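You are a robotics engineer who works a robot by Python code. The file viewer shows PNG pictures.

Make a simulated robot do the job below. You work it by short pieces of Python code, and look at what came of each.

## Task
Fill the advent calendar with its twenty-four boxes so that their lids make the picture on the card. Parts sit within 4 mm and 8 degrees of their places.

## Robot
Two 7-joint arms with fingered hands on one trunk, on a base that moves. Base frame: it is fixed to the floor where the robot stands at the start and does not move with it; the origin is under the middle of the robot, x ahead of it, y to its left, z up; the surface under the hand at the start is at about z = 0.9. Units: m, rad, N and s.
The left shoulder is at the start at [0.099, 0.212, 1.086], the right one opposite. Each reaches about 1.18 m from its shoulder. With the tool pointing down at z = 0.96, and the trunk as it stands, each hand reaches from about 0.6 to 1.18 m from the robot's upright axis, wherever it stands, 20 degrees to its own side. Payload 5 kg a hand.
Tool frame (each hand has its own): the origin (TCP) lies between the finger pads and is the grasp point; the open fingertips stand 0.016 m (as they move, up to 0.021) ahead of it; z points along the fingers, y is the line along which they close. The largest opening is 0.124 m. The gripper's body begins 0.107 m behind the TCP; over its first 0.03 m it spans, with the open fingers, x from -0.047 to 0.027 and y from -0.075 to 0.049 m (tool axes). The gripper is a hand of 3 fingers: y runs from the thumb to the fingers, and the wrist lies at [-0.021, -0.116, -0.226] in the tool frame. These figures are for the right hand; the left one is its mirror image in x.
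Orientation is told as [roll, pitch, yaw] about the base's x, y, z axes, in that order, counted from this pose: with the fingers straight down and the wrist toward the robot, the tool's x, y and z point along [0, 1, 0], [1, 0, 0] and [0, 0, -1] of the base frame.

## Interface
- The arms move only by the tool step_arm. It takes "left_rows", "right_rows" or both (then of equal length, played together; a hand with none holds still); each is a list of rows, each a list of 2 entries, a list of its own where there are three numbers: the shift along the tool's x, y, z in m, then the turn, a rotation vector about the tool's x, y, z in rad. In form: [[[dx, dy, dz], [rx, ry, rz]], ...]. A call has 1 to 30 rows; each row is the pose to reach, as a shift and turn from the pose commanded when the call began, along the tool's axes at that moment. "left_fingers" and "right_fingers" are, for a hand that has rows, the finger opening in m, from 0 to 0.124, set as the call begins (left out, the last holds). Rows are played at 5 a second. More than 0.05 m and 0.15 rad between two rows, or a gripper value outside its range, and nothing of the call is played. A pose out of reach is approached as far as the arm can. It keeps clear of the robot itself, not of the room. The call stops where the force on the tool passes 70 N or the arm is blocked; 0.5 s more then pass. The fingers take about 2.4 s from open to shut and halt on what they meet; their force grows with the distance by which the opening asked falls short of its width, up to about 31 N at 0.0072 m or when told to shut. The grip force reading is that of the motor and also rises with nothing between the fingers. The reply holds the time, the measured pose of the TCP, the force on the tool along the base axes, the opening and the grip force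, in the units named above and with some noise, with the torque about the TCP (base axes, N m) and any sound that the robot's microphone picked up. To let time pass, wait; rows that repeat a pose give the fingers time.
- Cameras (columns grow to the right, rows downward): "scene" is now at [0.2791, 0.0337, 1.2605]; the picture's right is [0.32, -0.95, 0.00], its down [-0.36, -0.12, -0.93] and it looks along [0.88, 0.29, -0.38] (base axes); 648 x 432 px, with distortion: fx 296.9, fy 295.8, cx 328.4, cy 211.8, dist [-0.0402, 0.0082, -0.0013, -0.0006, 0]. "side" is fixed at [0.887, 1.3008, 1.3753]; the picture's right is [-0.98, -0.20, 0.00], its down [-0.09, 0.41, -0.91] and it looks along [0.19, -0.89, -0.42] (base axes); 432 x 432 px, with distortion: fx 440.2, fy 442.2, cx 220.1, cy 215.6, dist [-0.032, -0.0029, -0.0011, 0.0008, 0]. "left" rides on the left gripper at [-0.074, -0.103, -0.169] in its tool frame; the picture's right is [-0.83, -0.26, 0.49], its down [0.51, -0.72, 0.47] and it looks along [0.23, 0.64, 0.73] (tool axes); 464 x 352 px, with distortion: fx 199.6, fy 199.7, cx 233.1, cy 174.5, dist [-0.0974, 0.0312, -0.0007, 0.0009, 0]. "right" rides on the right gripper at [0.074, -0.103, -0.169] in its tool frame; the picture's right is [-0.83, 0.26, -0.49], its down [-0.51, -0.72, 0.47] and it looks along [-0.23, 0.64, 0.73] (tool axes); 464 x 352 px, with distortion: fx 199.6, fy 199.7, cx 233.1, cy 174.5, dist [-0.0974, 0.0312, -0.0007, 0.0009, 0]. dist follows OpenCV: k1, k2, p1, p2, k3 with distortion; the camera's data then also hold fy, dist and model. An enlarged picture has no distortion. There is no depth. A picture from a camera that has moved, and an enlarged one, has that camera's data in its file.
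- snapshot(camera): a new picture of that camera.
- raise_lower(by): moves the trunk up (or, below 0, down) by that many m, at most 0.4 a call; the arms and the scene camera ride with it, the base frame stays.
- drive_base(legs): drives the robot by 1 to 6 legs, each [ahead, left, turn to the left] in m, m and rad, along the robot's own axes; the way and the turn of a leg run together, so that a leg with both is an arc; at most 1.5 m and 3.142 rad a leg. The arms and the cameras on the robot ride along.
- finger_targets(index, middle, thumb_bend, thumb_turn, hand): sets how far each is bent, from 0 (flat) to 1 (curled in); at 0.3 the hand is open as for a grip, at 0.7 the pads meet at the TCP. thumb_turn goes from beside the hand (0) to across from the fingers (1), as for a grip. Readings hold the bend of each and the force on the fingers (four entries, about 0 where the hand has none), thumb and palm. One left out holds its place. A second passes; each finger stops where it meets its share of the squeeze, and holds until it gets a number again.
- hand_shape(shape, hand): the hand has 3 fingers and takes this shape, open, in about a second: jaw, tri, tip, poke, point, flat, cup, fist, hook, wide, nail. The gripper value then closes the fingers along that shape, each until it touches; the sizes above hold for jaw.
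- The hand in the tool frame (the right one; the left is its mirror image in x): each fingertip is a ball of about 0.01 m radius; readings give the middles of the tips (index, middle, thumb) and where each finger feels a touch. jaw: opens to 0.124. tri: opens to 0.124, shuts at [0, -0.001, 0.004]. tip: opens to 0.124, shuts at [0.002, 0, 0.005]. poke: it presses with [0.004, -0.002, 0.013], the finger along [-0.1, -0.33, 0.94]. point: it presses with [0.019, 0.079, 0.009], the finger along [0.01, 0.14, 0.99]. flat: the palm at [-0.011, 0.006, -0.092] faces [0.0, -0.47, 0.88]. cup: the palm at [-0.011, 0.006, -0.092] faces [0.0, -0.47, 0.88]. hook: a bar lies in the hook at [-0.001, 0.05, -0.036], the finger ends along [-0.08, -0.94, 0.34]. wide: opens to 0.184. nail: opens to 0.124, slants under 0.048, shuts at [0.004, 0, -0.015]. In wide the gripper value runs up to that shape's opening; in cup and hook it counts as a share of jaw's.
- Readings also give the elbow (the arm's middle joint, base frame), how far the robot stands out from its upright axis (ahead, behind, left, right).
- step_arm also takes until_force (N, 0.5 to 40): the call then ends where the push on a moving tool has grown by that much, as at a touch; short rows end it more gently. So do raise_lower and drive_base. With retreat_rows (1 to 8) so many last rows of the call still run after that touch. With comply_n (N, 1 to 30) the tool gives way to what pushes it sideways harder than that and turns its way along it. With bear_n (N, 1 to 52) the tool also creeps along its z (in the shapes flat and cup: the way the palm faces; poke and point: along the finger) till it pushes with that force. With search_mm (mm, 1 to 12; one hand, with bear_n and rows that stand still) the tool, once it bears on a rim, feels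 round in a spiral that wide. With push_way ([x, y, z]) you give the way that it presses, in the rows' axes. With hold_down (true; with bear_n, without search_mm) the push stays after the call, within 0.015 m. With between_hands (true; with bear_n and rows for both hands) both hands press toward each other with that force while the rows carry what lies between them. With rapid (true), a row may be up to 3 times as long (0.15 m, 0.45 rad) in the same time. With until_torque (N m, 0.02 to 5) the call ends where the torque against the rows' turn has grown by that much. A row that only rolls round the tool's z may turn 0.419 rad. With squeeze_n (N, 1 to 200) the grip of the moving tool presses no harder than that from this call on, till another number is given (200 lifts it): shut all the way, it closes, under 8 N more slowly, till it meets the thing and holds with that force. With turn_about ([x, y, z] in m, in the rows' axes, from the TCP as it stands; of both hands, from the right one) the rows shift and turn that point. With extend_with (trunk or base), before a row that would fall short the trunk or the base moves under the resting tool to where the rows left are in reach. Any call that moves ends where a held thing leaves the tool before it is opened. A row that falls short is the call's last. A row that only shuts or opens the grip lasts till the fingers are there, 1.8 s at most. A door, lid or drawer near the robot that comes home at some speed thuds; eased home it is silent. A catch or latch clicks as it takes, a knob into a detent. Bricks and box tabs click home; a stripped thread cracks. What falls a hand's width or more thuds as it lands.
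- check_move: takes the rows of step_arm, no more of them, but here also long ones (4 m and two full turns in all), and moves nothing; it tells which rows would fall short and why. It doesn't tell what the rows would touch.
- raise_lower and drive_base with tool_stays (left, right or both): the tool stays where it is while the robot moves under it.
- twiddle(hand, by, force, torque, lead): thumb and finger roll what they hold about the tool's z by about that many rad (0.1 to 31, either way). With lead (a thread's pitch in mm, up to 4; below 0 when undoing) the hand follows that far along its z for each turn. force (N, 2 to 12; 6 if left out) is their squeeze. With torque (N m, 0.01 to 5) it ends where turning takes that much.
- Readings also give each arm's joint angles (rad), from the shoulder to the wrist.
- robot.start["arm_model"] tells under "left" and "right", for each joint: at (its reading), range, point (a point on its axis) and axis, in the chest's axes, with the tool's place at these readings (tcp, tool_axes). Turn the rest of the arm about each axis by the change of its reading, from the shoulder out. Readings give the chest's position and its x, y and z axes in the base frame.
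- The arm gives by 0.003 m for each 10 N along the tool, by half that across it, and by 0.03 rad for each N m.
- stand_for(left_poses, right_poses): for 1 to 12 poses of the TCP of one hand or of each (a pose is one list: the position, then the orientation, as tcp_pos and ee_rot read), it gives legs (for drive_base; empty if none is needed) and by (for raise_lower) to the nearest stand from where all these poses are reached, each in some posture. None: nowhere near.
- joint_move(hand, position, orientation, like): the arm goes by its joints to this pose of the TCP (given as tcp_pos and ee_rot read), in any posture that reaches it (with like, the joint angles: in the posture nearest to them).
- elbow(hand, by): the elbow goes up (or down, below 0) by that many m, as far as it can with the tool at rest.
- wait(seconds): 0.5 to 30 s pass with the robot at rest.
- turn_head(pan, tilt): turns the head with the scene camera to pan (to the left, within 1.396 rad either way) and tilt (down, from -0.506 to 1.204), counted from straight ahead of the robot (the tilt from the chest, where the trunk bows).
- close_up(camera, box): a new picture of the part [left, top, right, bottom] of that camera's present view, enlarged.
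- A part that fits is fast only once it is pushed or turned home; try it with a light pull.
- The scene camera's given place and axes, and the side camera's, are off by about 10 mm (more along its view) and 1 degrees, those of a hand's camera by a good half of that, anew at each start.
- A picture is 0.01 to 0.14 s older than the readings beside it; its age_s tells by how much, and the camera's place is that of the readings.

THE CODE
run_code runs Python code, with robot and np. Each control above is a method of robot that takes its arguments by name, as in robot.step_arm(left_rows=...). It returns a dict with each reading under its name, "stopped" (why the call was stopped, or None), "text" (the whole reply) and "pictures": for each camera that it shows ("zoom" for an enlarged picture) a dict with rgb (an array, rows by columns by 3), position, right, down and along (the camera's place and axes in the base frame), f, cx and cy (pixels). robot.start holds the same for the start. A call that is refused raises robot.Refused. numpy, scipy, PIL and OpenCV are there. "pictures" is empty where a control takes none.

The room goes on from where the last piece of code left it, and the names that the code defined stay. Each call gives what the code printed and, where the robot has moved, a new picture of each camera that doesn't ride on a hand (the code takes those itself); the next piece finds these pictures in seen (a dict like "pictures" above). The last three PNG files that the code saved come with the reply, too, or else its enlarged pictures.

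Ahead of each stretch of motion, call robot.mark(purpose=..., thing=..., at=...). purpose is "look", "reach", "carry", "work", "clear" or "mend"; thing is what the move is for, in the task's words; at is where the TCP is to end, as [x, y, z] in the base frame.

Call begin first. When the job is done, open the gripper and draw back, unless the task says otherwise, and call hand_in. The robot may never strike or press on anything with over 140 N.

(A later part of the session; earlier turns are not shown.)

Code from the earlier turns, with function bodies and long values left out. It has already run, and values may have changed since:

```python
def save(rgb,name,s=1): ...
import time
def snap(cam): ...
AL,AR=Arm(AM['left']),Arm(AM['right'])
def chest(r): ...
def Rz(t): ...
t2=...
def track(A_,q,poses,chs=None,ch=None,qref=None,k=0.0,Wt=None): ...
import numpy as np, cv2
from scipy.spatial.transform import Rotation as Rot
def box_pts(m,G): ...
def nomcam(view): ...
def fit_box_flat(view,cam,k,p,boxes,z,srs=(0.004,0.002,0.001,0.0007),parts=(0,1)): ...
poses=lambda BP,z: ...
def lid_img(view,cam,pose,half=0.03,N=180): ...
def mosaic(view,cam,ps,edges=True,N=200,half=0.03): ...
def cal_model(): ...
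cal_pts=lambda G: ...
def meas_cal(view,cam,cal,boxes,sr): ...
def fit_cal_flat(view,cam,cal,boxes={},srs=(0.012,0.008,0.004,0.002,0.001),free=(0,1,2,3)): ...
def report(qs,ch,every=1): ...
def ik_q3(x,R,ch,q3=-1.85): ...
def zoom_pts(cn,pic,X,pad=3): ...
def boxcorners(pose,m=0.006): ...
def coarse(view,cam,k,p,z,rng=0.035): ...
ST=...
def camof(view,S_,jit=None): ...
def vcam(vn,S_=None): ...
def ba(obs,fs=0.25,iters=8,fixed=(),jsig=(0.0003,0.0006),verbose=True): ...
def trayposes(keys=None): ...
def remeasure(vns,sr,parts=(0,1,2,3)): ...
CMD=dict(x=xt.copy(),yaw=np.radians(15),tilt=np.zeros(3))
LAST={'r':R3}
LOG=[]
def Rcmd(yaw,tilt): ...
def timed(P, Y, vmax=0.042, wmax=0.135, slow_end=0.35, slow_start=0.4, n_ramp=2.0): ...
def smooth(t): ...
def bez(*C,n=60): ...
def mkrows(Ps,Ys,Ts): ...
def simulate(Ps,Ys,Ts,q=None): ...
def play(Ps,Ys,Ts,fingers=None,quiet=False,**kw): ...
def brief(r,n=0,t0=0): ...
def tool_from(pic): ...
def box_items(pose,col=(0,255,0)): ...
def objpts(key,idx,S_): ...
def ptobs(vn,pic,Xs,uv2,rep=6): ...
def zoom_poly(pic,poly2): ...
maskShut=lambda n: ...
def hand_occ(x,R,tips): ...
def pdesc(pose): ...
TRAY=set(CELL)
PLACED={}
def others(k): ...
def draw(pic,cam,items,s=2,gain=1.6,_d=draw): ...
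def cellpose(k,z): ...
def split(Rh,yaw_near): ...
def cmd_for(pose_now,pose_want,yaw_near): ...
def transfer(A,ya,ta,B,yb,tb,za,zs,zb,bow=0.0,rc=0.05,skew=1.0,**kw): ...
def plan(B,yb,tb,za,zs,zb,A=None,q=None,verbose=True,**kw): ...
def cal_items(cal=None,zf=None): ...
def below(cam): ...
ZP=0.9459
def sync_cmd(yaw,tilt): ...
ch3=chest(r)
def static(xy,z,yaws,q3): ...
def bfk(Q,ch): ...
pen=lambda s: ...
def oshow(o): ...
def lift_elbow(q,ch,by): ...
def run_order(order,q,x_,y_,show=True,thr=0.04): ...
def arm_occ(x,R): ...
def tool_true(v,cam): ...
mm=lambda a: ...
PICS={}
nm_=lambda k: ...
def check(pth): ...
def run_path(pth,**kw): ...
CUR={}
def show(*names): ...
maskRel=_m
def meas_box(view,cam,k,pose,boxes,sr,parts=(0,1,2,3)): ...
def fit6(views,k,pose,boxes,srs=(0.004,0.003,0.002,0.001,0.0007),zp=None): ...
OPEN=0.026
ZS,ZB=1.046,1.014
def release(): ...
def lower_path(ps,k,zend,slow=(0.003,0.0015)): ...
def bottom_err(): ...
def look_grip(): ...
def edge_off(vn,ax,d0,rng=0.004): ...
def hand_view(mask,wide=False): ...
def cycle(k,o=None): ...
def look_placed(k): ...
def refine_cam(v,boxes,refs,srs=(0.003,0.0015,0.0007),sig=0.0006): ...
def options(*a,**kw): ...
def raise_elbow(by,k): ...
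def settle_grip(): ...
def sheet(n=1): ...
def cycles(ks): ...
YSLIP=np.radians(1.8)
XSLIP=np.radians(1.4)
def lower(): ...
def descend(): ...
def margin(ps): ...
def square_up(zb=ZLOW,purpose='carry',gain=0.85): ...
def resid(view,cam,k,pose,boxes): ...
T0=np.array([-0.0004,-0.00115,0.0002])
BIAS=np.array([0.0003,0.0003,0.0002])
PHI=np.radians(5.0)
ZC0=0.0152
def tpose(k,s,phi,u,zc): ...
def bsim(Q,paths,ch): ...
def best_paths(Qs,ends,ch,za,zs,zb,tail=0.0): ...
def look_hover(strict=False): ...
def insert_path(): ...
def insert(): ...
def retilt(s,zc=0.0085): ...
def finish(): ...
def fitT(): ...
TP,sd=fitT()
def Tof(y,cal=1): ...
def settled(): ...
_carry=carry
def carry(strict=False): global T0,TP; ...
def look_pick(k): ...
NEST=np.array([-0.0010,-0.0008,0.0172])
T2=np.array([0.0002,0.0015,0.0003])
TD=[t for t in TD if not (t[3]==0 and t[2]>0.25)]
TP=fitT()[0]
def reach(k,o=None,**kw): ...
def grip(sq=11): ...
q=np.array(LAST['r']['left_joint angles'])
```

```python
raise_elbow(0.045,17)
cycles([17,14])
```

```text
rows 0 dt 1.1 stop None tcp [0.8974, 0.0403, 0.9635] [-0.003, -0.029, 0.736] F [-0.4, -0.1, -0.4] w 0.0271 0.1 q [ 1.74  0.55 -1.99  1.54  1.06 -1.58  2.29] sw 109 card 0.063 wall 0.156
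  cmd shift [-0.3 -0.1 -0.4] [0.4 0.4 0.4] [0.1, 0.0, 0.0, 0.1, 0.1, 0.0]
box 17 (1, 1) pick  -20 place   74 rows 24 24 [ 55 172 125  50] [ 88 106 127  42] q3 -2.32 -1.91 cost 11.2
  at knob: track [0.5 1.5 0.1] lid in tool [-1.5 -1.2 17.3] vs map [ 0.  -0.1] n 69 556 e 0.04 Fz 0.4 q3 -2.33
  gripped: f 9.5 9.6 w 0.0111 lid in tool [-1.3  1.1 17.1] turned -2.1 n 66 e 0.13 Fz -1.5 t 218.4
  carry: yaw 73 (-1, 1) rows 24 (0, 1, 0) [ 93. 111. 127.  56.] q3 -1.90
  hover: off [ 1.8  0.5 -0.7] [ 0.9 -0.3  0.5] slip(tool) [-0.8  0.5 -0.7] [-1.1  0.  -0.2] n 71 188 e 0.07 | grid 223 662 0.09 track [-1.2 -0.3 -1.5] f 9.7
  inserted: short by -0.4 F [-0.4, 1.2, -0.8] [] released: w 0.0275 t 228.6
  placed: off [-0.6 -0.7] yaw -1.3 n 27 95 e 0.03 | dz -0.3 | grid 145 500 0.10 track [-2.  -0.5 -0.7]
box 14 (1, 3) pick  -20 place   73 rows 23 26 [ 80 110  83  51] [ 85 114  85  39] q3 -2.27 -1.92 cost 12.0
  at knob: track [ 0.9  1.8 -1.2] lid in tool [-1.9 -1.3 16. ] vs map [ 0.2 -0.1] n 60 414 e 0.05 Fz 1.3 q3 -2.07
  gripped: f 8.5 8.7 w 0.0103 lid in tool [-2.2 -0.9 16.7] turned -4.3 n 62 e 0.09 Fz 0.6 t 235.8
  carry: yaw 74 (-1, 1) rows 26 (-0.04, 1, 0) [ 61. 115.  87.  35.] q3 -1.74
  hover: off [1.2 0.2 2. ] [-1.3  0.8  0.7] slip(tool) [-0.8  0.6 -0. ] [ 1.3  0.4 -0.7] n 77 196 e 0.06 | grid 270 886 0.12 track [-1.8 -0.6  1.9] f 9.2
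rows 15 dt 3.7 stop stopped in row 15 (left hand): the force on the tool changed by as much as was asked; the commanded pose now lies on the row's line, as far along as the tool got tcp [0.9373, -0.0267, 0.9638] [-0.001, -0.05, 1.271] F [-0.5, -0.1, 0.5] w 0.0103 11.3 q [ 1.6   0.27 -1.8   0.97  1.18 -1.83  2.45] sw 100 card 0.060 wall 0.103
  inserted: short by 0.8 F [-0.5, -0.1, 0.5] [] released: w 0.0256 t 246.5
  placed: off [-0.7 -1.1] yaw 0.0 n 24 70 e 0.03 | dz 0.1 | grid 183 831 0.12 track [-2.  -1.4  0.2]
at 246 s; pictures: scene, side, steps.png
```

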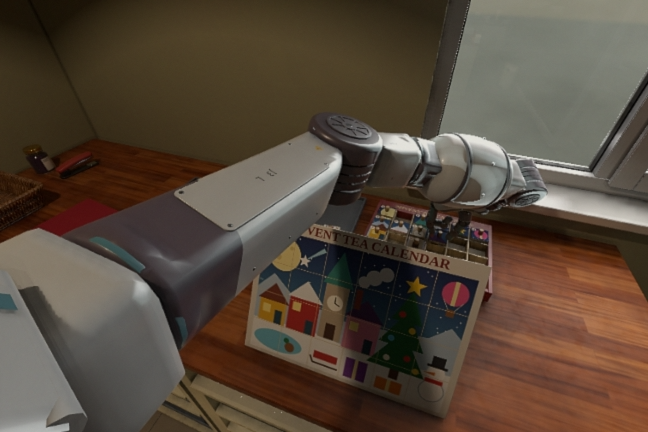

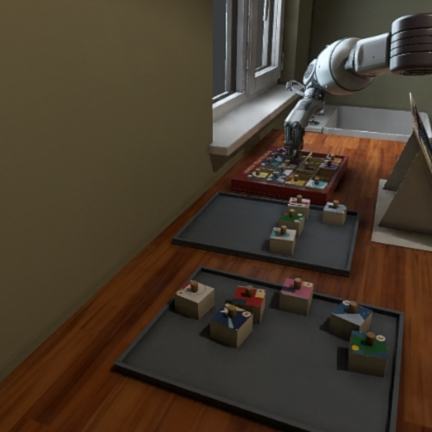

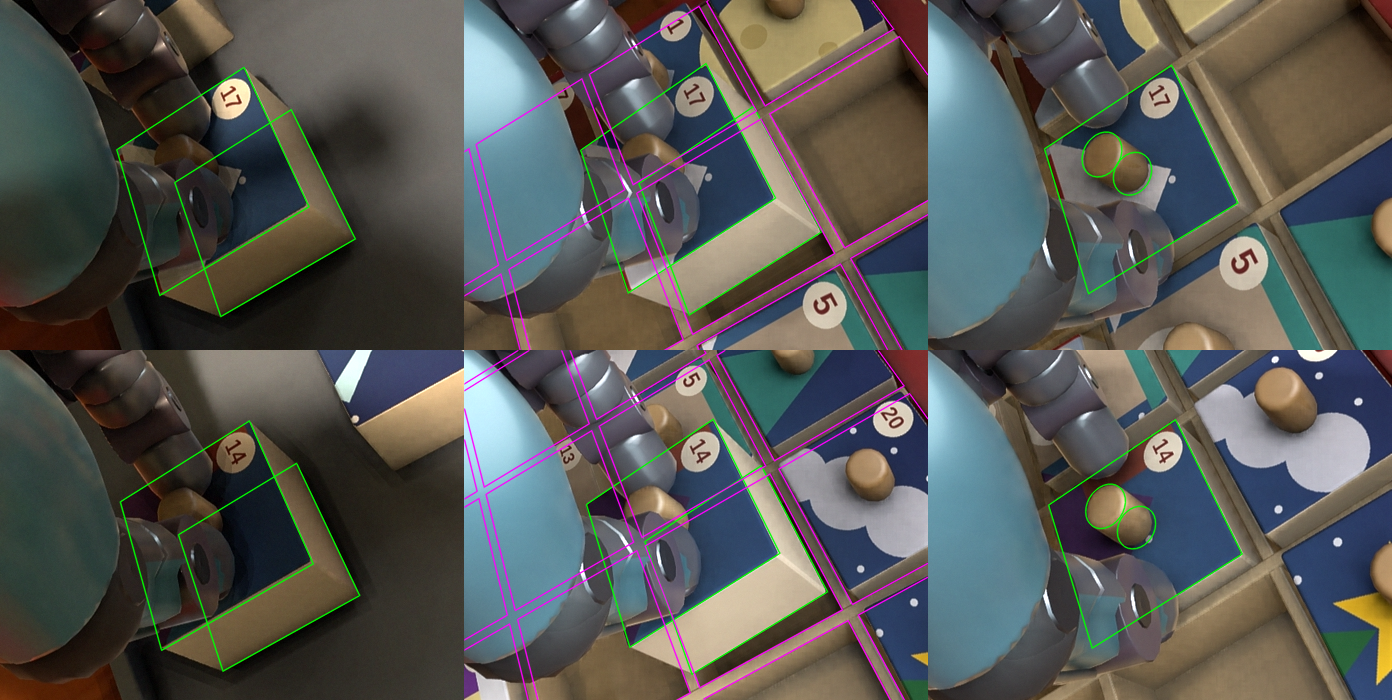

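```python
def beam(rem,q,x_,y_,width=3,tmax=200):
    B=[(0,[],q,x_,y_)];t0=time.time();base={}
    for step in range(len(rem)):
        N=[]
        for c,seq,q_,xx,yy in B:
            for k in rem:
                if k in [s[0] for s in seq]: continue
                res=options(k,q_,xx,yy,ch3);o=res[0];by=0
                if min(o['a']['O'][0],o['b']['O'][0])<0.04:
                    o2=options(k,lift_elbow(q_,ch3,0.05),xx,yy,ch3)[0];o2['cost']+=2.5
                    if o2['cost']<o['cost']: o,by=o2,0.05
                N.append((c+o['cost']-BASE[k],seq+[(k,by,round(np.degrees(o['yp'])),round(o['cost'],1))],o['b']['q'],o['x'],o['yq']))
        N.sort(key=lambda a:a[0]);B=N[:width if time.time()-t0<tmax else 1]
    return B
BASE={19:8,8:7,9:12,15:7,23:15,4:10.5,11:10,21:11.5,3:11.5,18:10.5}
t0=time.time();q=np.array(LAST['r']['left_joint angles']);Bm=beam(list(BASE),q,CMD['x'],CMD['yaw'],2,100)
for b_ in Bm: print(round(b_[0],1),b_[1])
print(time.time()-t0)
```

```text
-4.9 [(23, 0.05, 80, np.float64(13.4)), (21, 0, 110, np.float64(10.9)), (19, 0, -30, np.float64(6.6)), (9, 0, 40, np.float64(10.3)), (8, 0, -30, np.float64(7.2)), (15, 0, 0, np.float64(6.4)), (18, 0, -130, np.float64(10.1)), (4, 0, 20, np.float64(11.3)), (11, 0, -130, np.float64(10.1)), (3, 0, -120, np.float64(11.7))]
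112.82994818687439
at 246 s; pictures: none, as the robot has not moved
```

```python
for i,(q0_,Ps,Ys,Ts,rr) in enumerate(LOG):
    if len(Ps)<16 or rr['stopped']: continue
    qs=track(AL,q0_,[(p,Rcmd(y,t)) for p,y,t in zip(Ps,Ys,Ts)],ch=ch3);qa=np.array(rr['left_joint angles'])
    e=AL.fk(qs[-1],ch3)[2][3,2];m=np.minimum(qs-AL.rng[:,0],AL.rng[:,1]-qs).min(0)
    print(i,'dz elbow %3.0f'%((rr['left_elbow'][2]-e)*1e3),'minmarg %.2f j%d'%(m.min(),m.argmin()+1),'q2max %.2f'%qs[:,1].max(),'q4min %.2f'%qs[:,3].min(),'|q6|min %.2f'%abs(qs[:,5]).min(),'yaw %.0f>%.0f'%(np.degrees(Ys[0]),np.degrees(Ys[-1])))
for by in (0.04,0.055,0.07):
    q1=lift_elbow(q,ch3,by);print(by,q1.round(2))
    for o in options(23,q1,CMD['x'],CMD['yaw'],ch3,CMD['tilt'],yaws=np.radians(np.arange(-100,111,10.)))[:4]: oshow(o)
```

```text
3 dz elbow   7 minmarg 0.63 j3 q2max 1.51 q4min 1.01 |q6|min 0.61 yaw 20>-76
6 dz elbow  -3 minmarg 0.48 j3 q2max 1.04 q4min 1.13 |q6|min 0.57 yaw -77>40
8 dz elbow  -0 minmarg 0.54 j3 q2max 1.08 q4min 1.22 |q6|min 0.62 yaw 40>-52
15 dz elbow  -5 minmarg 0.59 j3 q2max 0.98 q4min 1.13 |q6|min 0.70 yaw 30>-63
22 dz elbow   3 minmarg 0.82 j3 q2max 1.17 q4min 1.09 |q6|min 0.69 yaw -60>-58
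25 dz elbow   1 minmarg 0.74 j5 q2max 0.89 q4min 0.80 |q6|min 0.64 yaw -57>-80
33 dz elbow   5 minmarg 0.74 j5 q2max 1.48 q4min 1.56 |q6|min 0.80 yaw -90>-92
36 dz elbow  -1 minmarg 0.33 j6 q2max 1.63 q4min 0.76 |q6|min 0.76 yaw -93>-110
38 dz elbow   0 minmarg 0.30 j6 q2max 1.63 q4min 0.78 |q6|min 1.03 yaw -110>-100
44 dz elbow  -6 minmarg 0.36 j6 q2max 1.13 q4min 0.87 |q6|min 0.61 yaw -110>64
47 dz elbow  -9 minmarg 0.33 j6 q2max 1.22 q4min 0.76 |q6|min 1.05 yaw 65>30
49 dz elbow  -3 minmarg 0.44 j3 q2max 1.26 q4min 1.38 |q6|min 0.58 yaw 30>-72
57 dz elbow   0 minmarg 0.29 j6 q2max 1.26 q4min 1.32 |q6|min 0.62 yaw -75>-160
59 dz elbow   4 minmarg 0.27 j6 q2max 1.32 q4min 1.33 |q6|min 0.80 yaw -160>11
62 dz elbow   1 minmarg 0.59 j5 q2max 1.50 q4min 1.16 |q6|min 0.64 yaw 11>-40
64 dz elbow  -5 minmarg 0.29 j6 q2max 1.54 q4min 1.17 |q6|min 0.70 yaw -40>54
65 dz elbow  -0 minmarg 0.32 j6 q2max 0.80 q4min 1.57 |q6|min 1.65 yaw 51>49
67 dz elbow   1 minmarg 0.30 j6 q2max 1.75 q4min 1.18 |q6|min 0.66 yaw 49>-50
69 dz elbow  11 minmarg 0.27 j6 q2max 1.80 q4min 1.20 |q6|min 0.76 yaw -50>44
72 dz elbow  -0 minmarg 0.27 j3 q2max 1.85 q4min 1.14 |q6|min 0.74 yaw 42>-20
74 dz elbow   4 minmarg 0.27 j6 q2max 1.85 q4min 1.15 |q6|min 0.77 yaw -20>73
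77 dz elbow  -6 minmarg 0.25 j6 q2max 1.64 q4min 0.86 |q6|min 0.66 yaw 72>-20
79 dz elbow  -6 minmarg 0.18 j6 q2max 1.63 q4min 0.88 |q6|min 0.71 yaw -20>74
0.04 [ 1.71  0.23 -2.04  0.97  1.4  -1.72  2.49]
box 23 (2, 5) pick   80 place   -9 rows 14 18 [ 32 117 104  40] [ 40 166 185  41] q3 -2.16 -2.08 cost 12.1
box 23 (2, 5) pick   90 place    1 rows 14 19 [ 37 117 104  17] [ 45 166 180  18] q3 -2.12 -2.07 cost 26.7
box 23 (2, 5) pick  -80 place -169 rows 25 18 [ 21 117 104  37] [21 89 20 46] q3 -2.34 -1.97 cost 26.7
box 23 (2, 5) pick  -70 place -159 rows 24 19 [ 10 117 104  32] [10 94 42 33] q3 -2.41 -1.98 cost 35.3
0.055 [ 1.74  0.21 -2.13  0.97  1.48 -1.67  2.49]
box 23 (2, 5) pick   80 place   -9 rows 14 18 [ 42 117 104  36] [ 51 166 185  37] q3 -2.29 -2.17 cost 11.6
box 23 (2, 5) pick   90 place    1 rows 14 19 [ 47 117 104  14] [ 56 166 180  15] q3 -2.25 -2.15 cost 29.8
box 23 (2, 5) pick  -80 place -169 rows 25 18 [ 21 117 104   1] [21 89 20 23] q3 -2.45 -2.02 cost 39.8
box 23 (2, 5) pick  -70 place -159 rows 24 19 [ 10 117 104  -3] [10 94 42  4] q3 -2.55 -2.04 cost 52.0
0.07 [ 1.78  0.18 -2.24  0.97  1.58 -1.62  2.5 ]
box 23 (2, 5) pick   80 place   -9 rows 15 18 [ 52 117 104  29] [ 60 166 185  29] q3 -2.42 -2.26 cost 18.0
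box 23 (2, 5) pick   90 place    1 rows 14 19 [ 60 117 104  12] [ 68 166 180  13] q3 -2.40 -2.25 cost 32.8
box 23 (2, 5) pick  -80 place -169 rows 25 19 [ 21 117 104 -51] [21 89 20 -2] q3 -2.56 -2.11 cost 117.3
box 23 (2, 5) pick  -70 place -159 rows 24 19 [ 10 117 104 -58] [ 10  94  42 -30] q3 -2.69 -2.09 cost 156.6
at 246 s; pictures: none, as the robot has not moved
```

```python
_carry2=carry
def carry(strict=False):
    CUR['inhand']=(CUR['inhand'][0]+[-0.0006,0.0001,-0.0003],CUR['inhand'][1]);_carry2()
YSLIP=np.radians(2.5)
raise_elbow(0.055,23)
cycles([23])
```

```text
rows 0 dt 1.2 stop None tcp [0.9374, -0.0265, 0.9634] [-0.001, -0.05, 1.271] F [-0.6, -0.4, -0.3] w 0.0251 0.1 q [ 1.71  0.22 -2.07  0.96  1.42 -1.7   2.49] sw 116 card 0.105 wall 0.102
  cmd shift [-0.3  0.3 -0.2] [0.3 0.7 0.5] [0.0, 0.1, 0.0, 0.0, 0.1, 0.0]
box 23 (2, 5) pick   80 place   -9 rows 14 18 [ 36 117 101  39] [ 44 166 183  40] q3 -2.20 -2.11 cost 10.9
  at knob: track [-1.3 -0.5 -1.6] lid in tool [-1.3 -1.  15.9] vs map [0.6 0.1] n 71 376 e 0.14 Fz -1.2 q3 -2.20
  gripped: f 9.8 9.7 w 0.0091 lid in tool [ 0.2 -0.2 16.6] turned -6.4 n 70 e 0.22 Fz -0.2 t 253.0
  carry: yaw -7 (1, 1) rows 17 (0, 1, 0) [ 46. 160. 182.  41.] q3 -2.07
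  hover: off [-0.5 -1.3 -0.1] [ 0.6  0.3 -1.5] slip(tool) [-0.2  0.2  1.1] [0.7 0.4 1.5] n 92 210 e 0.08 | grid 266 508 0.12 track [-1.1 -1.   0.9] f 9.6
  inserted: short by -0.1 F [1.0, 0.3, 1.8] [] released: w 0.0252 t 261.6
  placed: off [ 1.  -0.9] yaw 1.5 n 32 91 e 0.18 | dz 0.1 | grid 189 369 0.12 track [ 0.5 -1.2 -1.1]
at 262 s; pictures: scene, side, steps.png
```

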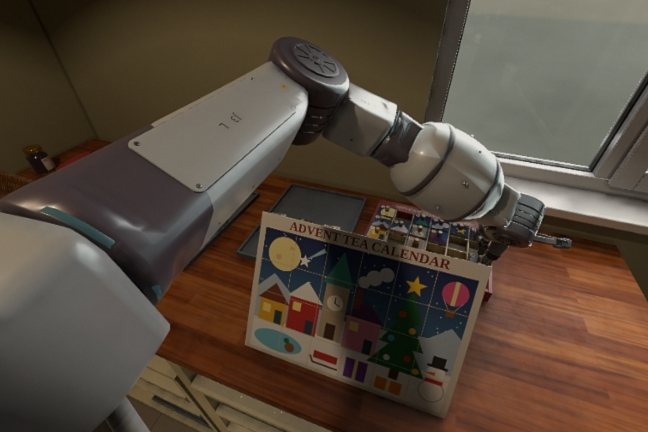

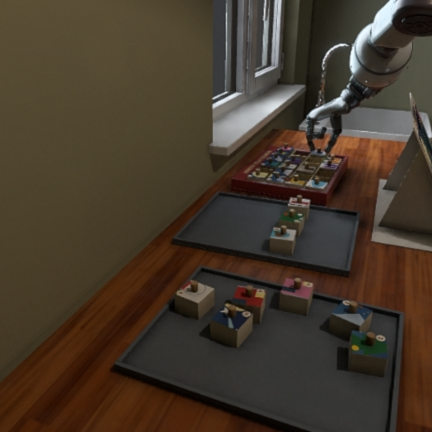

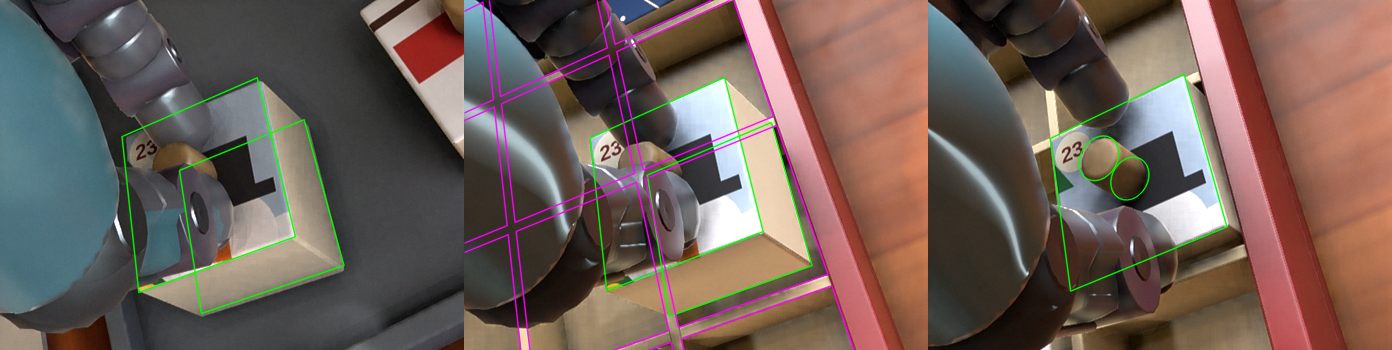

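```python
cycles([21,19])
```

```text
box 21 (0, 1) pick  110 place  -60 rows 26 28 [ 65 136 100  63] [113  55 102  63] q3 -2.25 -1.98 cost 10.8
  at knob: track [-2.2  0.4 -0.1] lid in tool [-1.7 -1.3 17.1] vs map [-0.2 -0.1] n 60 396 e 0.05 Fz 1.5 q3 -2.11
  gripped: f 10.5 10.6 w 0.0063 lid in tool [-1.1 -2.8 16.9] turned -3.6 n 80 e 0.09 Fz -0.1 t 269.3
  carry: yaw -61 (-1, -1) rows 28 (0, 1, 0) [105.  57. 101.  76.] q3 -1.99
  hover: off [ 0.   1.  -0.3] [2.  0.4 0. ] slip(tool) [ 0.3 -0.9 -0.2] [2.  0.7 0.4] n 60 191 e 0.08 | grid 286 1344 0.09 track [ 0.5 -0.8 -0.5] f 10.0
  inserted: short by 0.2 F [0.3, -0.1, -0.9] [] released: w 0.0294 t 281.7
Traceback (most recent call last):
  File "code84", line 1, in <module>
    cycles([21,19])
    ~~~~~~^^^^^^^^^
  File "code67", line 16, in cycles
    try: reach(k);grip();carry(False);finish()
                                      ~~~~~~^^
  File "code77", line 16, in finish
    insert();release()
             ~~~~~~~^^
  File "code53", line 38, in release
    r=play([CMD['x']],[CMD['yaw']],[CMD['tilt']],fingers=OPEN,quiet=True);print('released: w',r['left_grip_width'],'t',r['clock']);assert r['stopped'] is None and max(r['left_finger forces'])<1.5 and r['left_grip_width']>0.018
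                                                                                                                                          ^^^^^^^^^^^^^^^^^^^^^^^^^^^^^^^^^^^^^^^^^^^^^^^^^^^^^^^^^^^^^^^^^^^^^^^^^^^^^^^^^^^^^^^^
AssertionError
at 282 s; pictures: scene, side, steps.png
```

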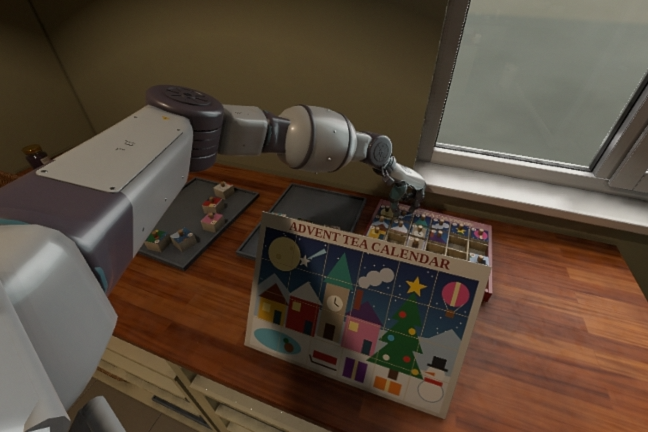

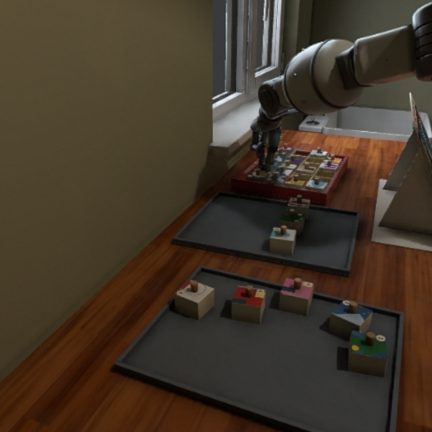

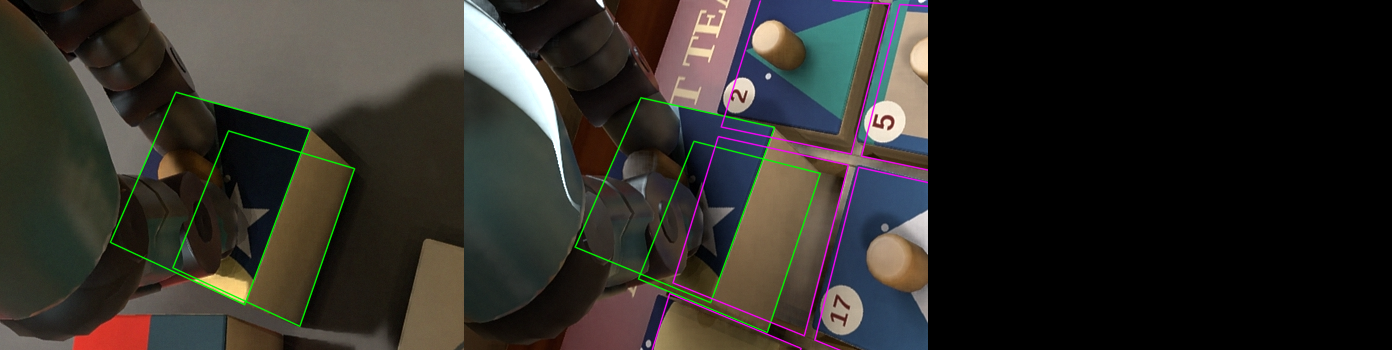

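```python
r=LAST['r'];print(r['left_finger forces'],r.get('left_touch'),r['left_fingertips'],r['left_ft_force'],r.get('left_mean force'),np.degrees(CMD['tilt']))
try: look_placed(21)
finally:
    x,R=tool_from(snap('left'));zc=zoom_pts('scene',seen['scene'],boxcorners(cellpose(21,ZP),0.03)+[0,0,0.015]);save(np.clip(zc['rgb']*1.7,0,255),'c4.png',1.5);save(PICS['placed'],'l4.png',2)
```

```text
[0.0, 0.0, 0.0, 0.1, 2.0, 0.0] [None, None, [-0.0053, -0.0308, 0.0155]] [[-0.0015, 0.0232, 0.0043], [0.0144, -0.0053, -0.0569], [0.0, -0.0269, 0.0036]] [0.1, 1.2, 0.9] [-0.15, 0.04, 1.5] [-0.4352 -3.6025 -0.    ]
  placed: off [-0.4  1.1] yaw 0.9 n 28 75 e 0.18 | dz -0.1 | grid 256 1206 0.11 track [-0.   0.8  1.2]
at 282 s; pictures: c4.png, l4.png
```

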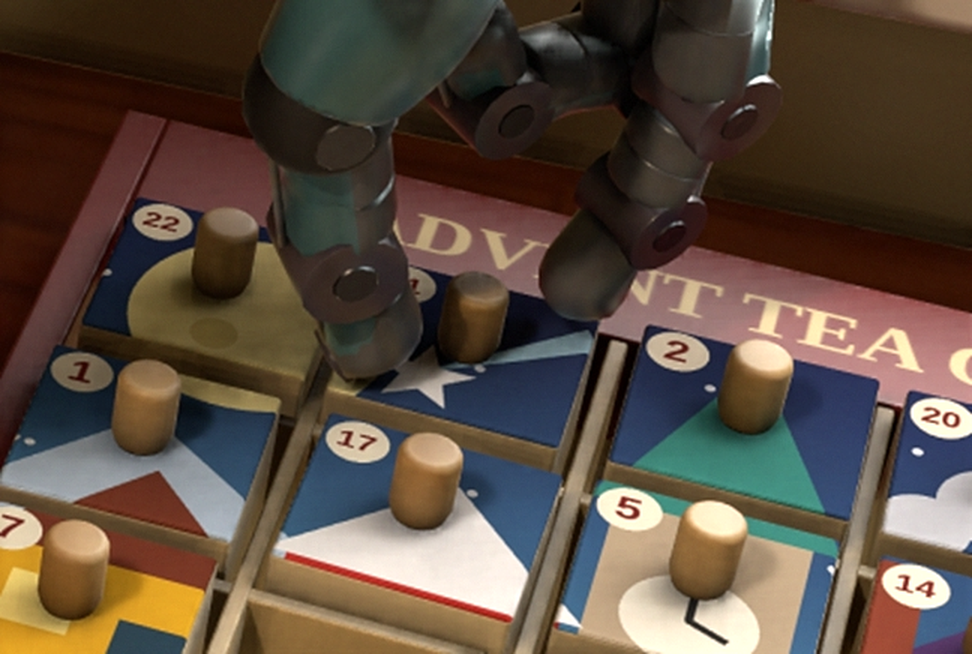

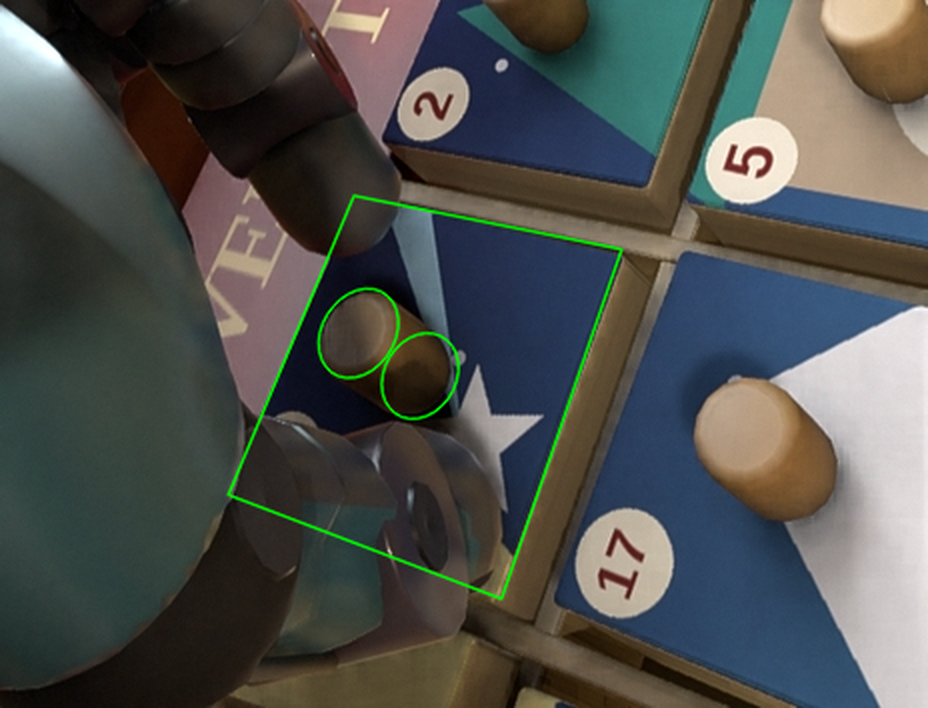

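```python
def release():
    k=CUR['k'];robot.mark(purpose='clear',thing=nm_(k),at=CMD['x'].tolist())
    r=play([CMD['x']],[CMD['yaw']],[CMD['tilt']],fingers=OPEN,quiet=True);f=max(r['left_finger forces']);print('released: w',r['left_grip_width'],'f',f,'t',r['clock'])
    nail=all(t is None or t[2]>0.011 for t in (r.get('left_touch') or []))
    assert r['stopped'] is None and (f<1.5 or (f<4 and nail)) and r['left_grip_width']>0.018
    look_placed(k)
OPEN=0.024
cycles([19,9])
```

```text
box 19 (3, 1) pick  -30 place   54 rows 15 17 [ 99  59 142  95] [ 41 153 209  46] q3 -2.09 -1.93 cost 7.9
  at knob: track [0.3 0.1 0.5] lid in tool [-1.5 -0.8 18. ] vs map [ 0.2 -0. ] n 54 294 e 0.09 Fz 0.6 q3 -2.05
  gripped: f 8.9 9.1 w 0.011 lid in tool [-1.5  0.9 17.8] turned -3.3 n 31 e 0.25 Fz 0.3 t 287.1
  carry: yaw 52 (1, 1) rows 17 (-0.08, 1, 0.03) [ 42. 148. 208.  55.] q3 -1.93
  hover: off [-1.1 -0.3  0. ] [ 0.   0.  -1.7] slip(tool) [ 0.1 -0.5 -0.7] [0.  0.3 1.7] n 57 189 e 0.04 | grid 279 1251 0.09 track [-2.5 -0.1 -0.7] f 9.0
  inserted: short by 0.2 F [-0.2, -0.1, -0.3] [] released: w 0.0245 f 0.1 t 295.7
  placed: off [-0.2  0.8] yaw 2.1 n 25 86 e 0.17 | dz 0.0 | grid 181 1135 0.10 track [-1.6  0.9  0.3]
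box  9 (3, 5) pick  -40 place  -30 rows 21 27 [ 51 129  53  50] [ 45 105  56  56] q3 -1.91 -2.09 cost 11.1
  at knob: track [0.6 1.5 1.3] lid in tool [-1.7 -0.7 18.5] vs map [-0.  -0.3] n 54 186 e 0.09 Fz -0.6 q3 -1.75
  gripped: f 8.9 9.0 w 0.0099 lid in tool [-1.4 -0.7 17.4] turned -1.4 n 76 e 0.14 Fz -0.1 t 302.6
  carry: yaw -33 (1, 1) rows 27 (-0.08, 1, 0.03) [ 35. 103.  57.  77.] q3 -1.92
  hover: off [-0.7 -0.4  1.1] [ 0.2 -0.8 -2.9] slip(tool) [ 0.8 -0.3 -0.1] [0.1 0.6 2.5] n 74 185 e 0.08 | grid 132 424 0.10 track [-1.  -1.5  1.1] f 8.6
  inserted: short by -0.4 F [0.1, 0.3, -0.3] [] released: w 0.0255 f 0.1 t 313.2
  placed: off [-0.9  0.2] yaw 2.0 n 33 74 e 0.10 | dz -0.2 | grid 119 346 0.09 track [-1.1 -0.5  0.2]
at 313 s; pictures: scene, side, steps.png
```

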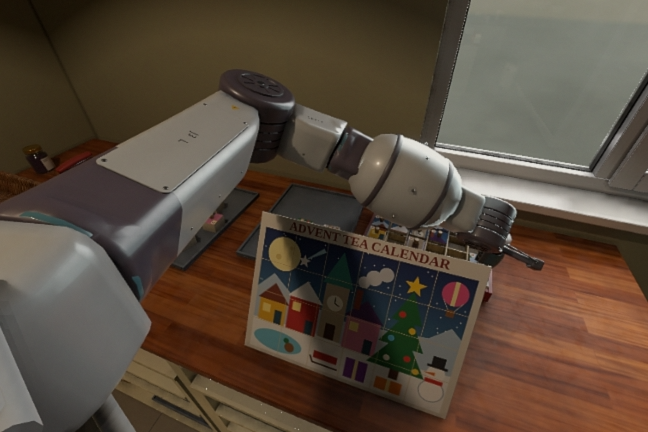

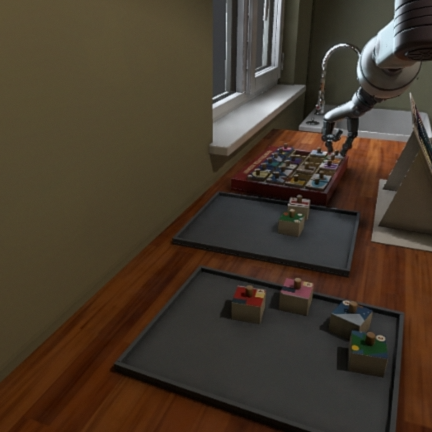

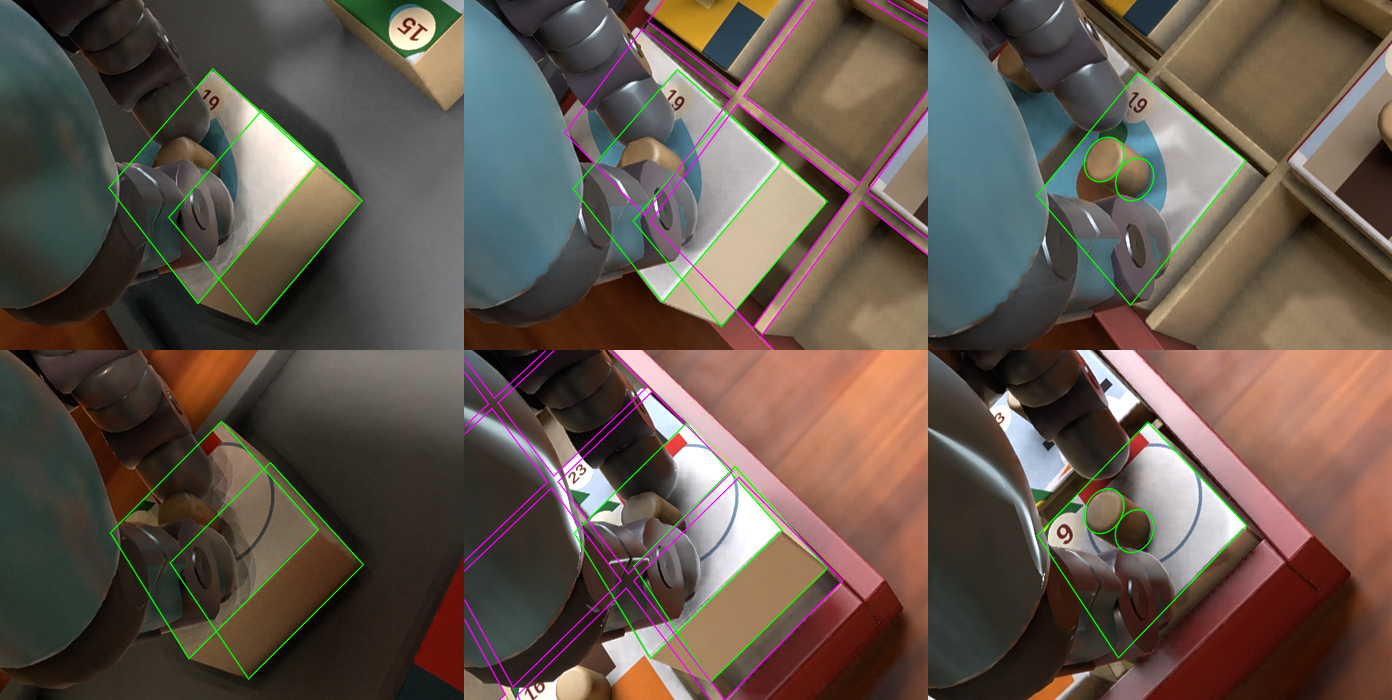

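```python
q=np.array(LAST['r']['left_joint angles']);print(np.round(q,2),CMD)
tot,out=run_order([8,15,18,4,11,3],q,CMD['x'],CMD['yaw'],thr=0.04)
print(tot,out)
```

```text
[ 1.72  0.57 -1.95  1.72  0.78 -0.98  1.46] {'x': array([ 0.8077, -0.1132,  0.9629]), 'yaw': -0.52256591730413, 'tilt': array([-0.009 , -0.0237,  0.    ])}
      box  8 (3, 2) pick  -30 place   54 rows 16 17 [ 40 208 213  92] [ 45 152 200  46] q3 -2.11 -1.94 cost 8.6
      box 15 (2, 4) pick    0 place  -89 rows 14 18 [ 53 219 202  51] [ 61 183 159  84] q3 -2.15 -1.86 cost 6.6
      box 18 (1, 5) pick -130 place  -22 rows 24 26 [ 77 187 131  71] [ 69 110 133  64] q3 -1.84 -1.79 cost 10.4
      box  4 (2, 1) pick   20 place -168 rows 25 30 [ 53 111 163 131] [58 78 89 60] q3 -1.91 -1.75 cost 11.6
      box 11 (2, 3) pick -130 place   48 rows 19 30 [65 78 90 62] [ 59 177  92  45] q3 -1.79 -1.80 cost 11.0
      box  3 (1, 4) pick -120 place   53 rows 28 29 [ 65 178 116  48] [ 65 127 117  48] q3 -2.10 -1.80 cost 12.6
60.890577901084896 [(8, 0, np.float64(8.629911844395586)), (15, 0, np.float64(6.590613357556928)), (18, 0, np.float64(10.371552746647843)), (4, 0, np.float64(11.633738045277047)), (11, 0, np.float64(11.04508144708611)), (3, 0, np.float64(12.619680460121382))]
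at 313 s; pictures: none, as the robot has not moved
```

```python
cycles([8])
```

```text
box  8 (3, 2) pick  -30 place   54 rows 16 17 [ 37 181 215  94] [ 45 152 199  46] q3 -2.10 -1.93 cost 9.4
  at knob: track [ 0.2 -0.  -0.5] lid in tool [-1.4 -1.  17. ] vs map [-0.2  0. ] n 50 89 e 0.07 Fz 0.3 q3 -2.12
  gripped: f 9.3 9.2 w 0.01 lid in tool [-1.  -1.5 16.8] turned -2.5 n 50 e 0.17 Fz 0.4 t 319.1
  carry: yaw 52 (1, 1) rows 16 (-0.08, 1, 0.03) [ 49. 149. 199.  63.] q3 -1.94
  hover: off [ 0.8 -0.8 -0. ] [-1.   0.8  4.2] slip(tool) [-0.1 -0.1 -0.5] [ 1.3 -0.4 -4.2] n 69 210 e 0.06 | grid 266 1558 0.10 track [-1.1 -0.8 -0.5] f 4.1
  inserted: short by -0.1 F [0.5, -0.1, 1.2] [] released: w 0.0265 f 0.9 t 327.8
  placed: off [0.7 0.3] yaw -0.4 n 27 108 e 0.09 | dz 0.1 | grid 176 1448 0.10 track [-1.5 -0.3 -0.2]
at 328 s; pictures: scene, side, steps.png
```

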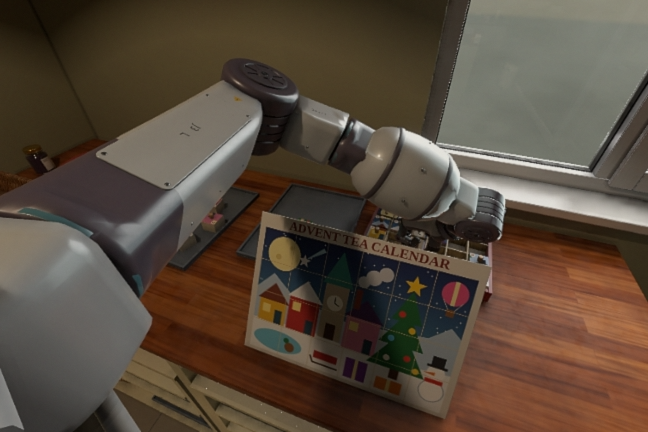

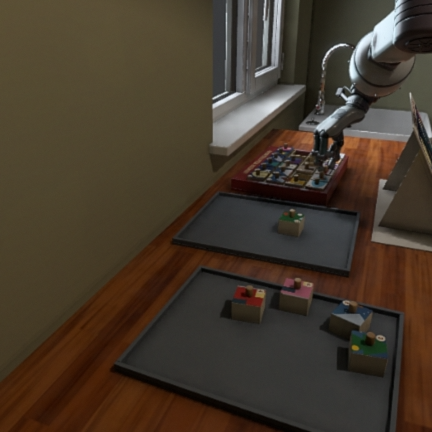

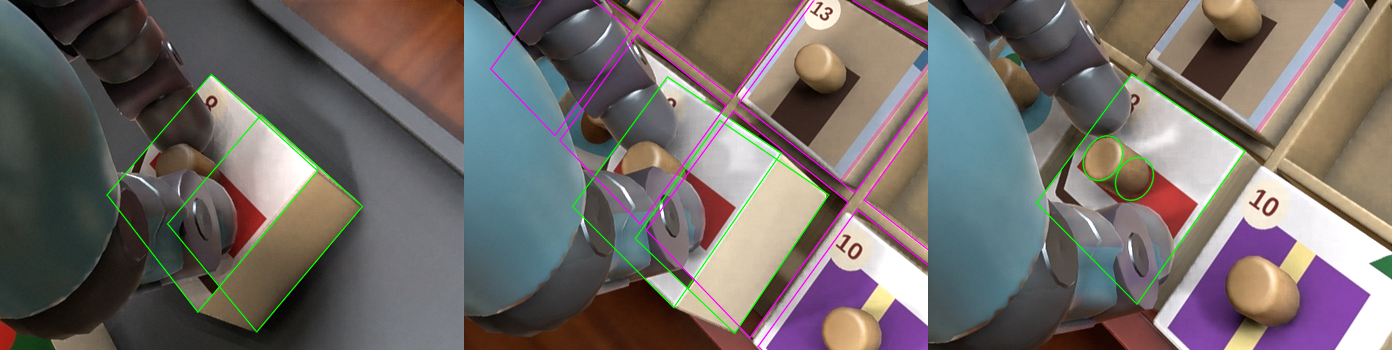

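```python
cycles([15,18])
```

```text
box 15 (2, 4) pick    0 place  -89 rows 14 18 [ 50 219 205  59] [ 62 183 158  68] q3 -2.23 -1.90 cost 6.6
  at knob: track [-0.7  0.8  0.3] lid in tool [-1.8 -0.6 17.8] vs map [0.  0.1] n 77 43 e 0.08 Fz 0.1 q3 -2.13
  gripped: f 9.8 9.8 w 0.0079 lid in tool [-1.   1.  17.6] turned -1.2 n 74 e 0.18 Fz 0.9 t 332.8
  carry: yaw -92 (-1, -1) rows 18 (0, 1, 0) [ 62. 186. 158.  89.] q3 -1.90
  hover: off [ 0.4 -0.1 -0.1] [ 0.1  0.2 -2.7] slip(tool) [ 0.7 -0.   0. ] [ 0.2 -0.   3.1] n 90 229 e 0.11 | grid 193 1080 0.06 track [-0.  -1.6 -0.1] f 9.8
  inserted: short by -0.5 F [0.5, -0.8, -0.5] [] released: w 0.0256 f 0.1 t 341.9
  placed: off [-1.1  0.5] yaw 0.8 n 40 102 e 0.10 | dz 0.3 | grid 152 960 0.06 track [-0.8 -1.6  0.3]
box 18 (1, 5) pick -140 place  -32 rows 24 26 [ 77 188 130  58] [ 77 112 132  50] q3 -1.81 -1.83 cost 10.4
  at knob: track [ 0.1 -0.3  0.4] lid in tool [-1.2 -1.  17.6] vs map [-0.   0.1] n 46 243 e 0.08 Fz -0.4 q3 -1.68
  gripped: f 9.8 9.7 w 0.0103 lid in tool [-1.7  0.5 17.4] turned -2.6 n 41 e 0.19 Fz -0.3 t 349.2
  carry: yaw -34 (1, -1) rows 26 (0, 1, 0) [ 52. 109. 131.  50.] q3 -1.68
  hover: off [-1.7  0.1  1.3] [-0.5  0.8 -0.9] slip(tool) [ 0.5 -0.2  0.5] [ 0.2 -0.9  1. ] n 57 177 e 0.05 | grid 156 810 0.13 track [-1.7 -0.9  1.8] f 9.7
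  inserted: short by 0.0 F [0.4, -0.2, 0.9] [] released: w 0.0232 f 0.0 t 359.7
  placed: off [-0.3 -0.8] yaw 0.7 n 33 74 e 0.09 | dz -0.0 | grid 113 771 0.13 track [-0.7 -1.3  0.2]
at 360 s; pictures: scene, side, steps.png
```

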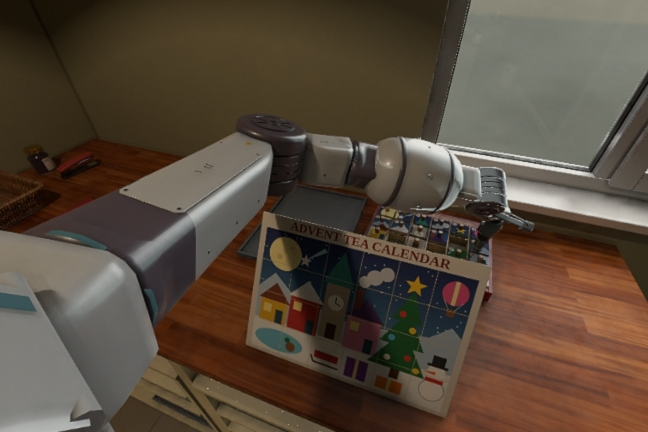

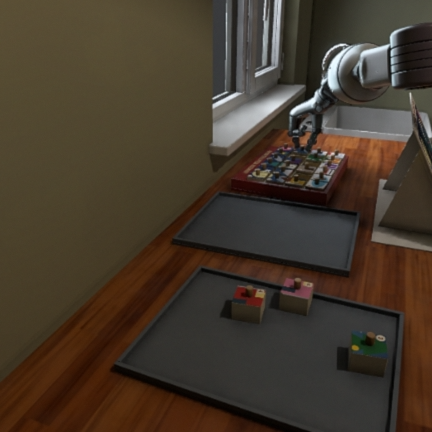

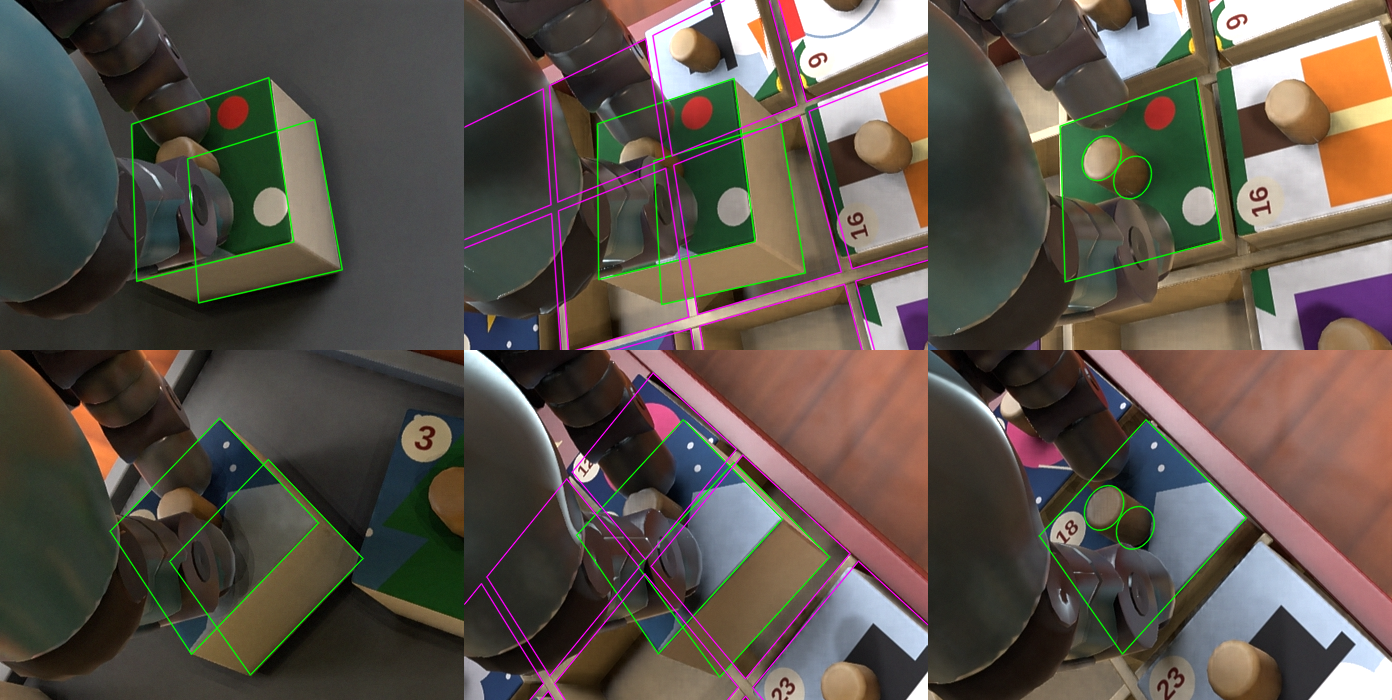

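```python
q=np.array(LAST['r']['left_joint angles']);print(np.round(q,2))
import itertools
for od in itertools.permutations([4,11,3]):
    print(od)
    tot,out=run_order(list(od),q,CMD['x'],CMD['yaw'],thr=0.04)
    print('  tot %.1f'%tot)
```

```text
[ 1.54  0.52 -1.7   1.39  0.86 -0.92  1.04]
(4, 11, 3)
      box  4 (2, 1) pick   20 place -168 rows 25 30 [ 53 114 163 159] [50 78 89 53] q3 -1.77 -1.69 cost 12.5
      box 11 (2, 3) pick -140 place   38 rows 19 29 [56 78 87 45] [ 45 172  90  41] q3 -1.73 -1.70 cost 12.8
      box  3 (1, 4) pick -120 place   53 rows 27 31 [ 51 173 116  53] [ 52 127 117  42] q3 -1.95 -1.73 cost 15.6
  tot 40.9
(4, 3, 11)
      box  4 (2, 1) pick   20 place -168 rows 25 30 [ 53 114 163 159] [50 78 89 53] q3 -1.77 -1.69 cost 12.5
E0.05 box  3 (1, 4) pick -120 place   53 rows 22 29 [109  78  92  59] [ 73 127 117  58] q3 -2.27 -1.90 cost 13.1
      box 11 (2, 3) pick   10 place -172 rows 23 29 [ 58 128 119  63] [67 82 66 64] q3 -2.13 -1.87 cost 10.5
  tot 36.1
(11, 4, 3)
      box 11 (2, 3) pick   10 place -172 rows 25 30 [ 53 114 163 140] [48 82 66 53] q3 -1.83 -1.71 cost 12.5
      box  4 (2, 1) pick   20 place -168 rows 30 30 [55 82 69 58] [55 78 89 58] q3 -1.88 -1.73 cost 12.7
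      box  3 (1, 4) pick -140 place   33 rows 22 29 [62 78 92 45] [ 42 117 117  39] q3 -1.85 -1.68 cost 14.0
  tot 39.3
(11, 3, 4)
      box 11 (2, 3) pick   10 place -172 rows 25 30 [ 53 114 163 140] [48 82 66 53] q3 -1.83 -1.71 cost 12.5
      box  3 (1, 4) pick -140 place   33 rows 24 29 [55 82 69 46] [ 39 117 117  39] q3 -1.83 -1.67 cost 14.6
      box  4 (2, 1) pick   20 place -168 rows 24 30 [ 45 118 144  69] [51 78 89 54] q3 -1.78 -1.69 cost 12.6
  tot 39.7
(3, 4, 11)
E0.10 box  3 (1, 4) pick -120 place   53 rows 27 29 [ 88 114 116  58] [ 77 127 117  54] q3 -2.17 -1.86 cost 14.5
      box  4 (2, 1) pick   10 place -178 rows 24 30 [ 66 128 119  60] [80 76 84 54] q3 -2.09 -1.92 cost 10.8
      box 11 (2, 3) pick -130 place   48 rows 19 29 [87 76 87 58] [ 69 155  92  62] q3 -1.99 -1.96 cost 9.7
  tot 35.0
(3, 11, 4)
E0.10 box  3 (1, 4) pick -120 place   53 rows 27 29 [ 88 114 116  58] [ 77 127 117  54] q3 -2.17 -1.86 cost 14.5
      box 11 (2, 3) pick   10 place -172 rows 23 29 [ 56 128 119  59] [64 82 66 63] q3 -2.09 -1.84 cost 10.6
      box  4 (2, 1) pick   10 place -178 rows 29 30 [71 82 69 66] [78 76 84 53] q3 -2.07 -1.90 cost 11.9
  tot 37.0
at 360 s; pictures: none, as the robot has not moved
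```

```python
cycles([4])
q=np.array(LAST['r']['left_joint angles']);print(np.round(q,2))
for od in ([11,3],[3,11]):
    tot,out=run_order(list(od),q,CMD['x'],CMD['yaw'],thr=0.04)
    print('  tot %.1f'%tot)
```

```text
box  4 (2, 1) pick   20 place -168 rows 25 30 [ 53 116 165 158] [50 78 86 53] q3 -1.78 -1.69 cost 12.4
  at knob: track [0.1 0.6 0.6] lid in tool [ 0.1 -1.5 17.8] vs map [-0.3 -0.1] n 68 142 e 0.11 Fz 0.5 q3 -1.65
  gripped: f 9.3 9.5 w 0.008 lid in tool [ 0.5 -0.6 17.6] turned -2.6 n 61 e 0.22 Fz 1.0 t 367.2
  carry: yaw -170 (-1, 1) rows 30 (0.04, 1, 0) [35. 79. 87. 53.] Traceback (most recent call last):
  File "code78", line 15, in carry
    T0=Tof(CUR['o']['yq']);_carry();TD.append((np.degrees(CMD['yaw']),*(CUR['ttrack'][:2]*1e3),1));TP=fitT()[0]
                           ~~~~~~^^
  File "code77", line 12, in carry
    r=run_path(o['path'],quiet=True);assert r['stopped'] is None
  File "code40", line 34, in run_path
    if n<=30: check(pth);return play(*pth,**kw)
              ~~~~~^^^^^
  File "code40", line 31, in check
    t=robot.check_move(left_rows=mkrows(*pth))['text'];assert t.startswith('every row is in reach'),t
                                                              ~~~~~~~~~~~~^^^^^^^^^^^^^^^^^^^^^^^^^
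AssertionError: left hand would fall short: row 26, 27, 28, 29, 30 (row 26: joint 3, 7 at its end (1 is at the shoulder); short by 0.004 m and 1.274 rad; another posture of the arm reaches the last pose; with extend_with the robot looks for a place from which the rows are in reach)
left fingertips at the last pose, as now bent (base frame): [[0.894, 0.099, 1.0], [0.909, 0.096, 1.078], [0.922, 0.102, 1.003]]
at 367 s; pictures: scene, side, steps.png
```

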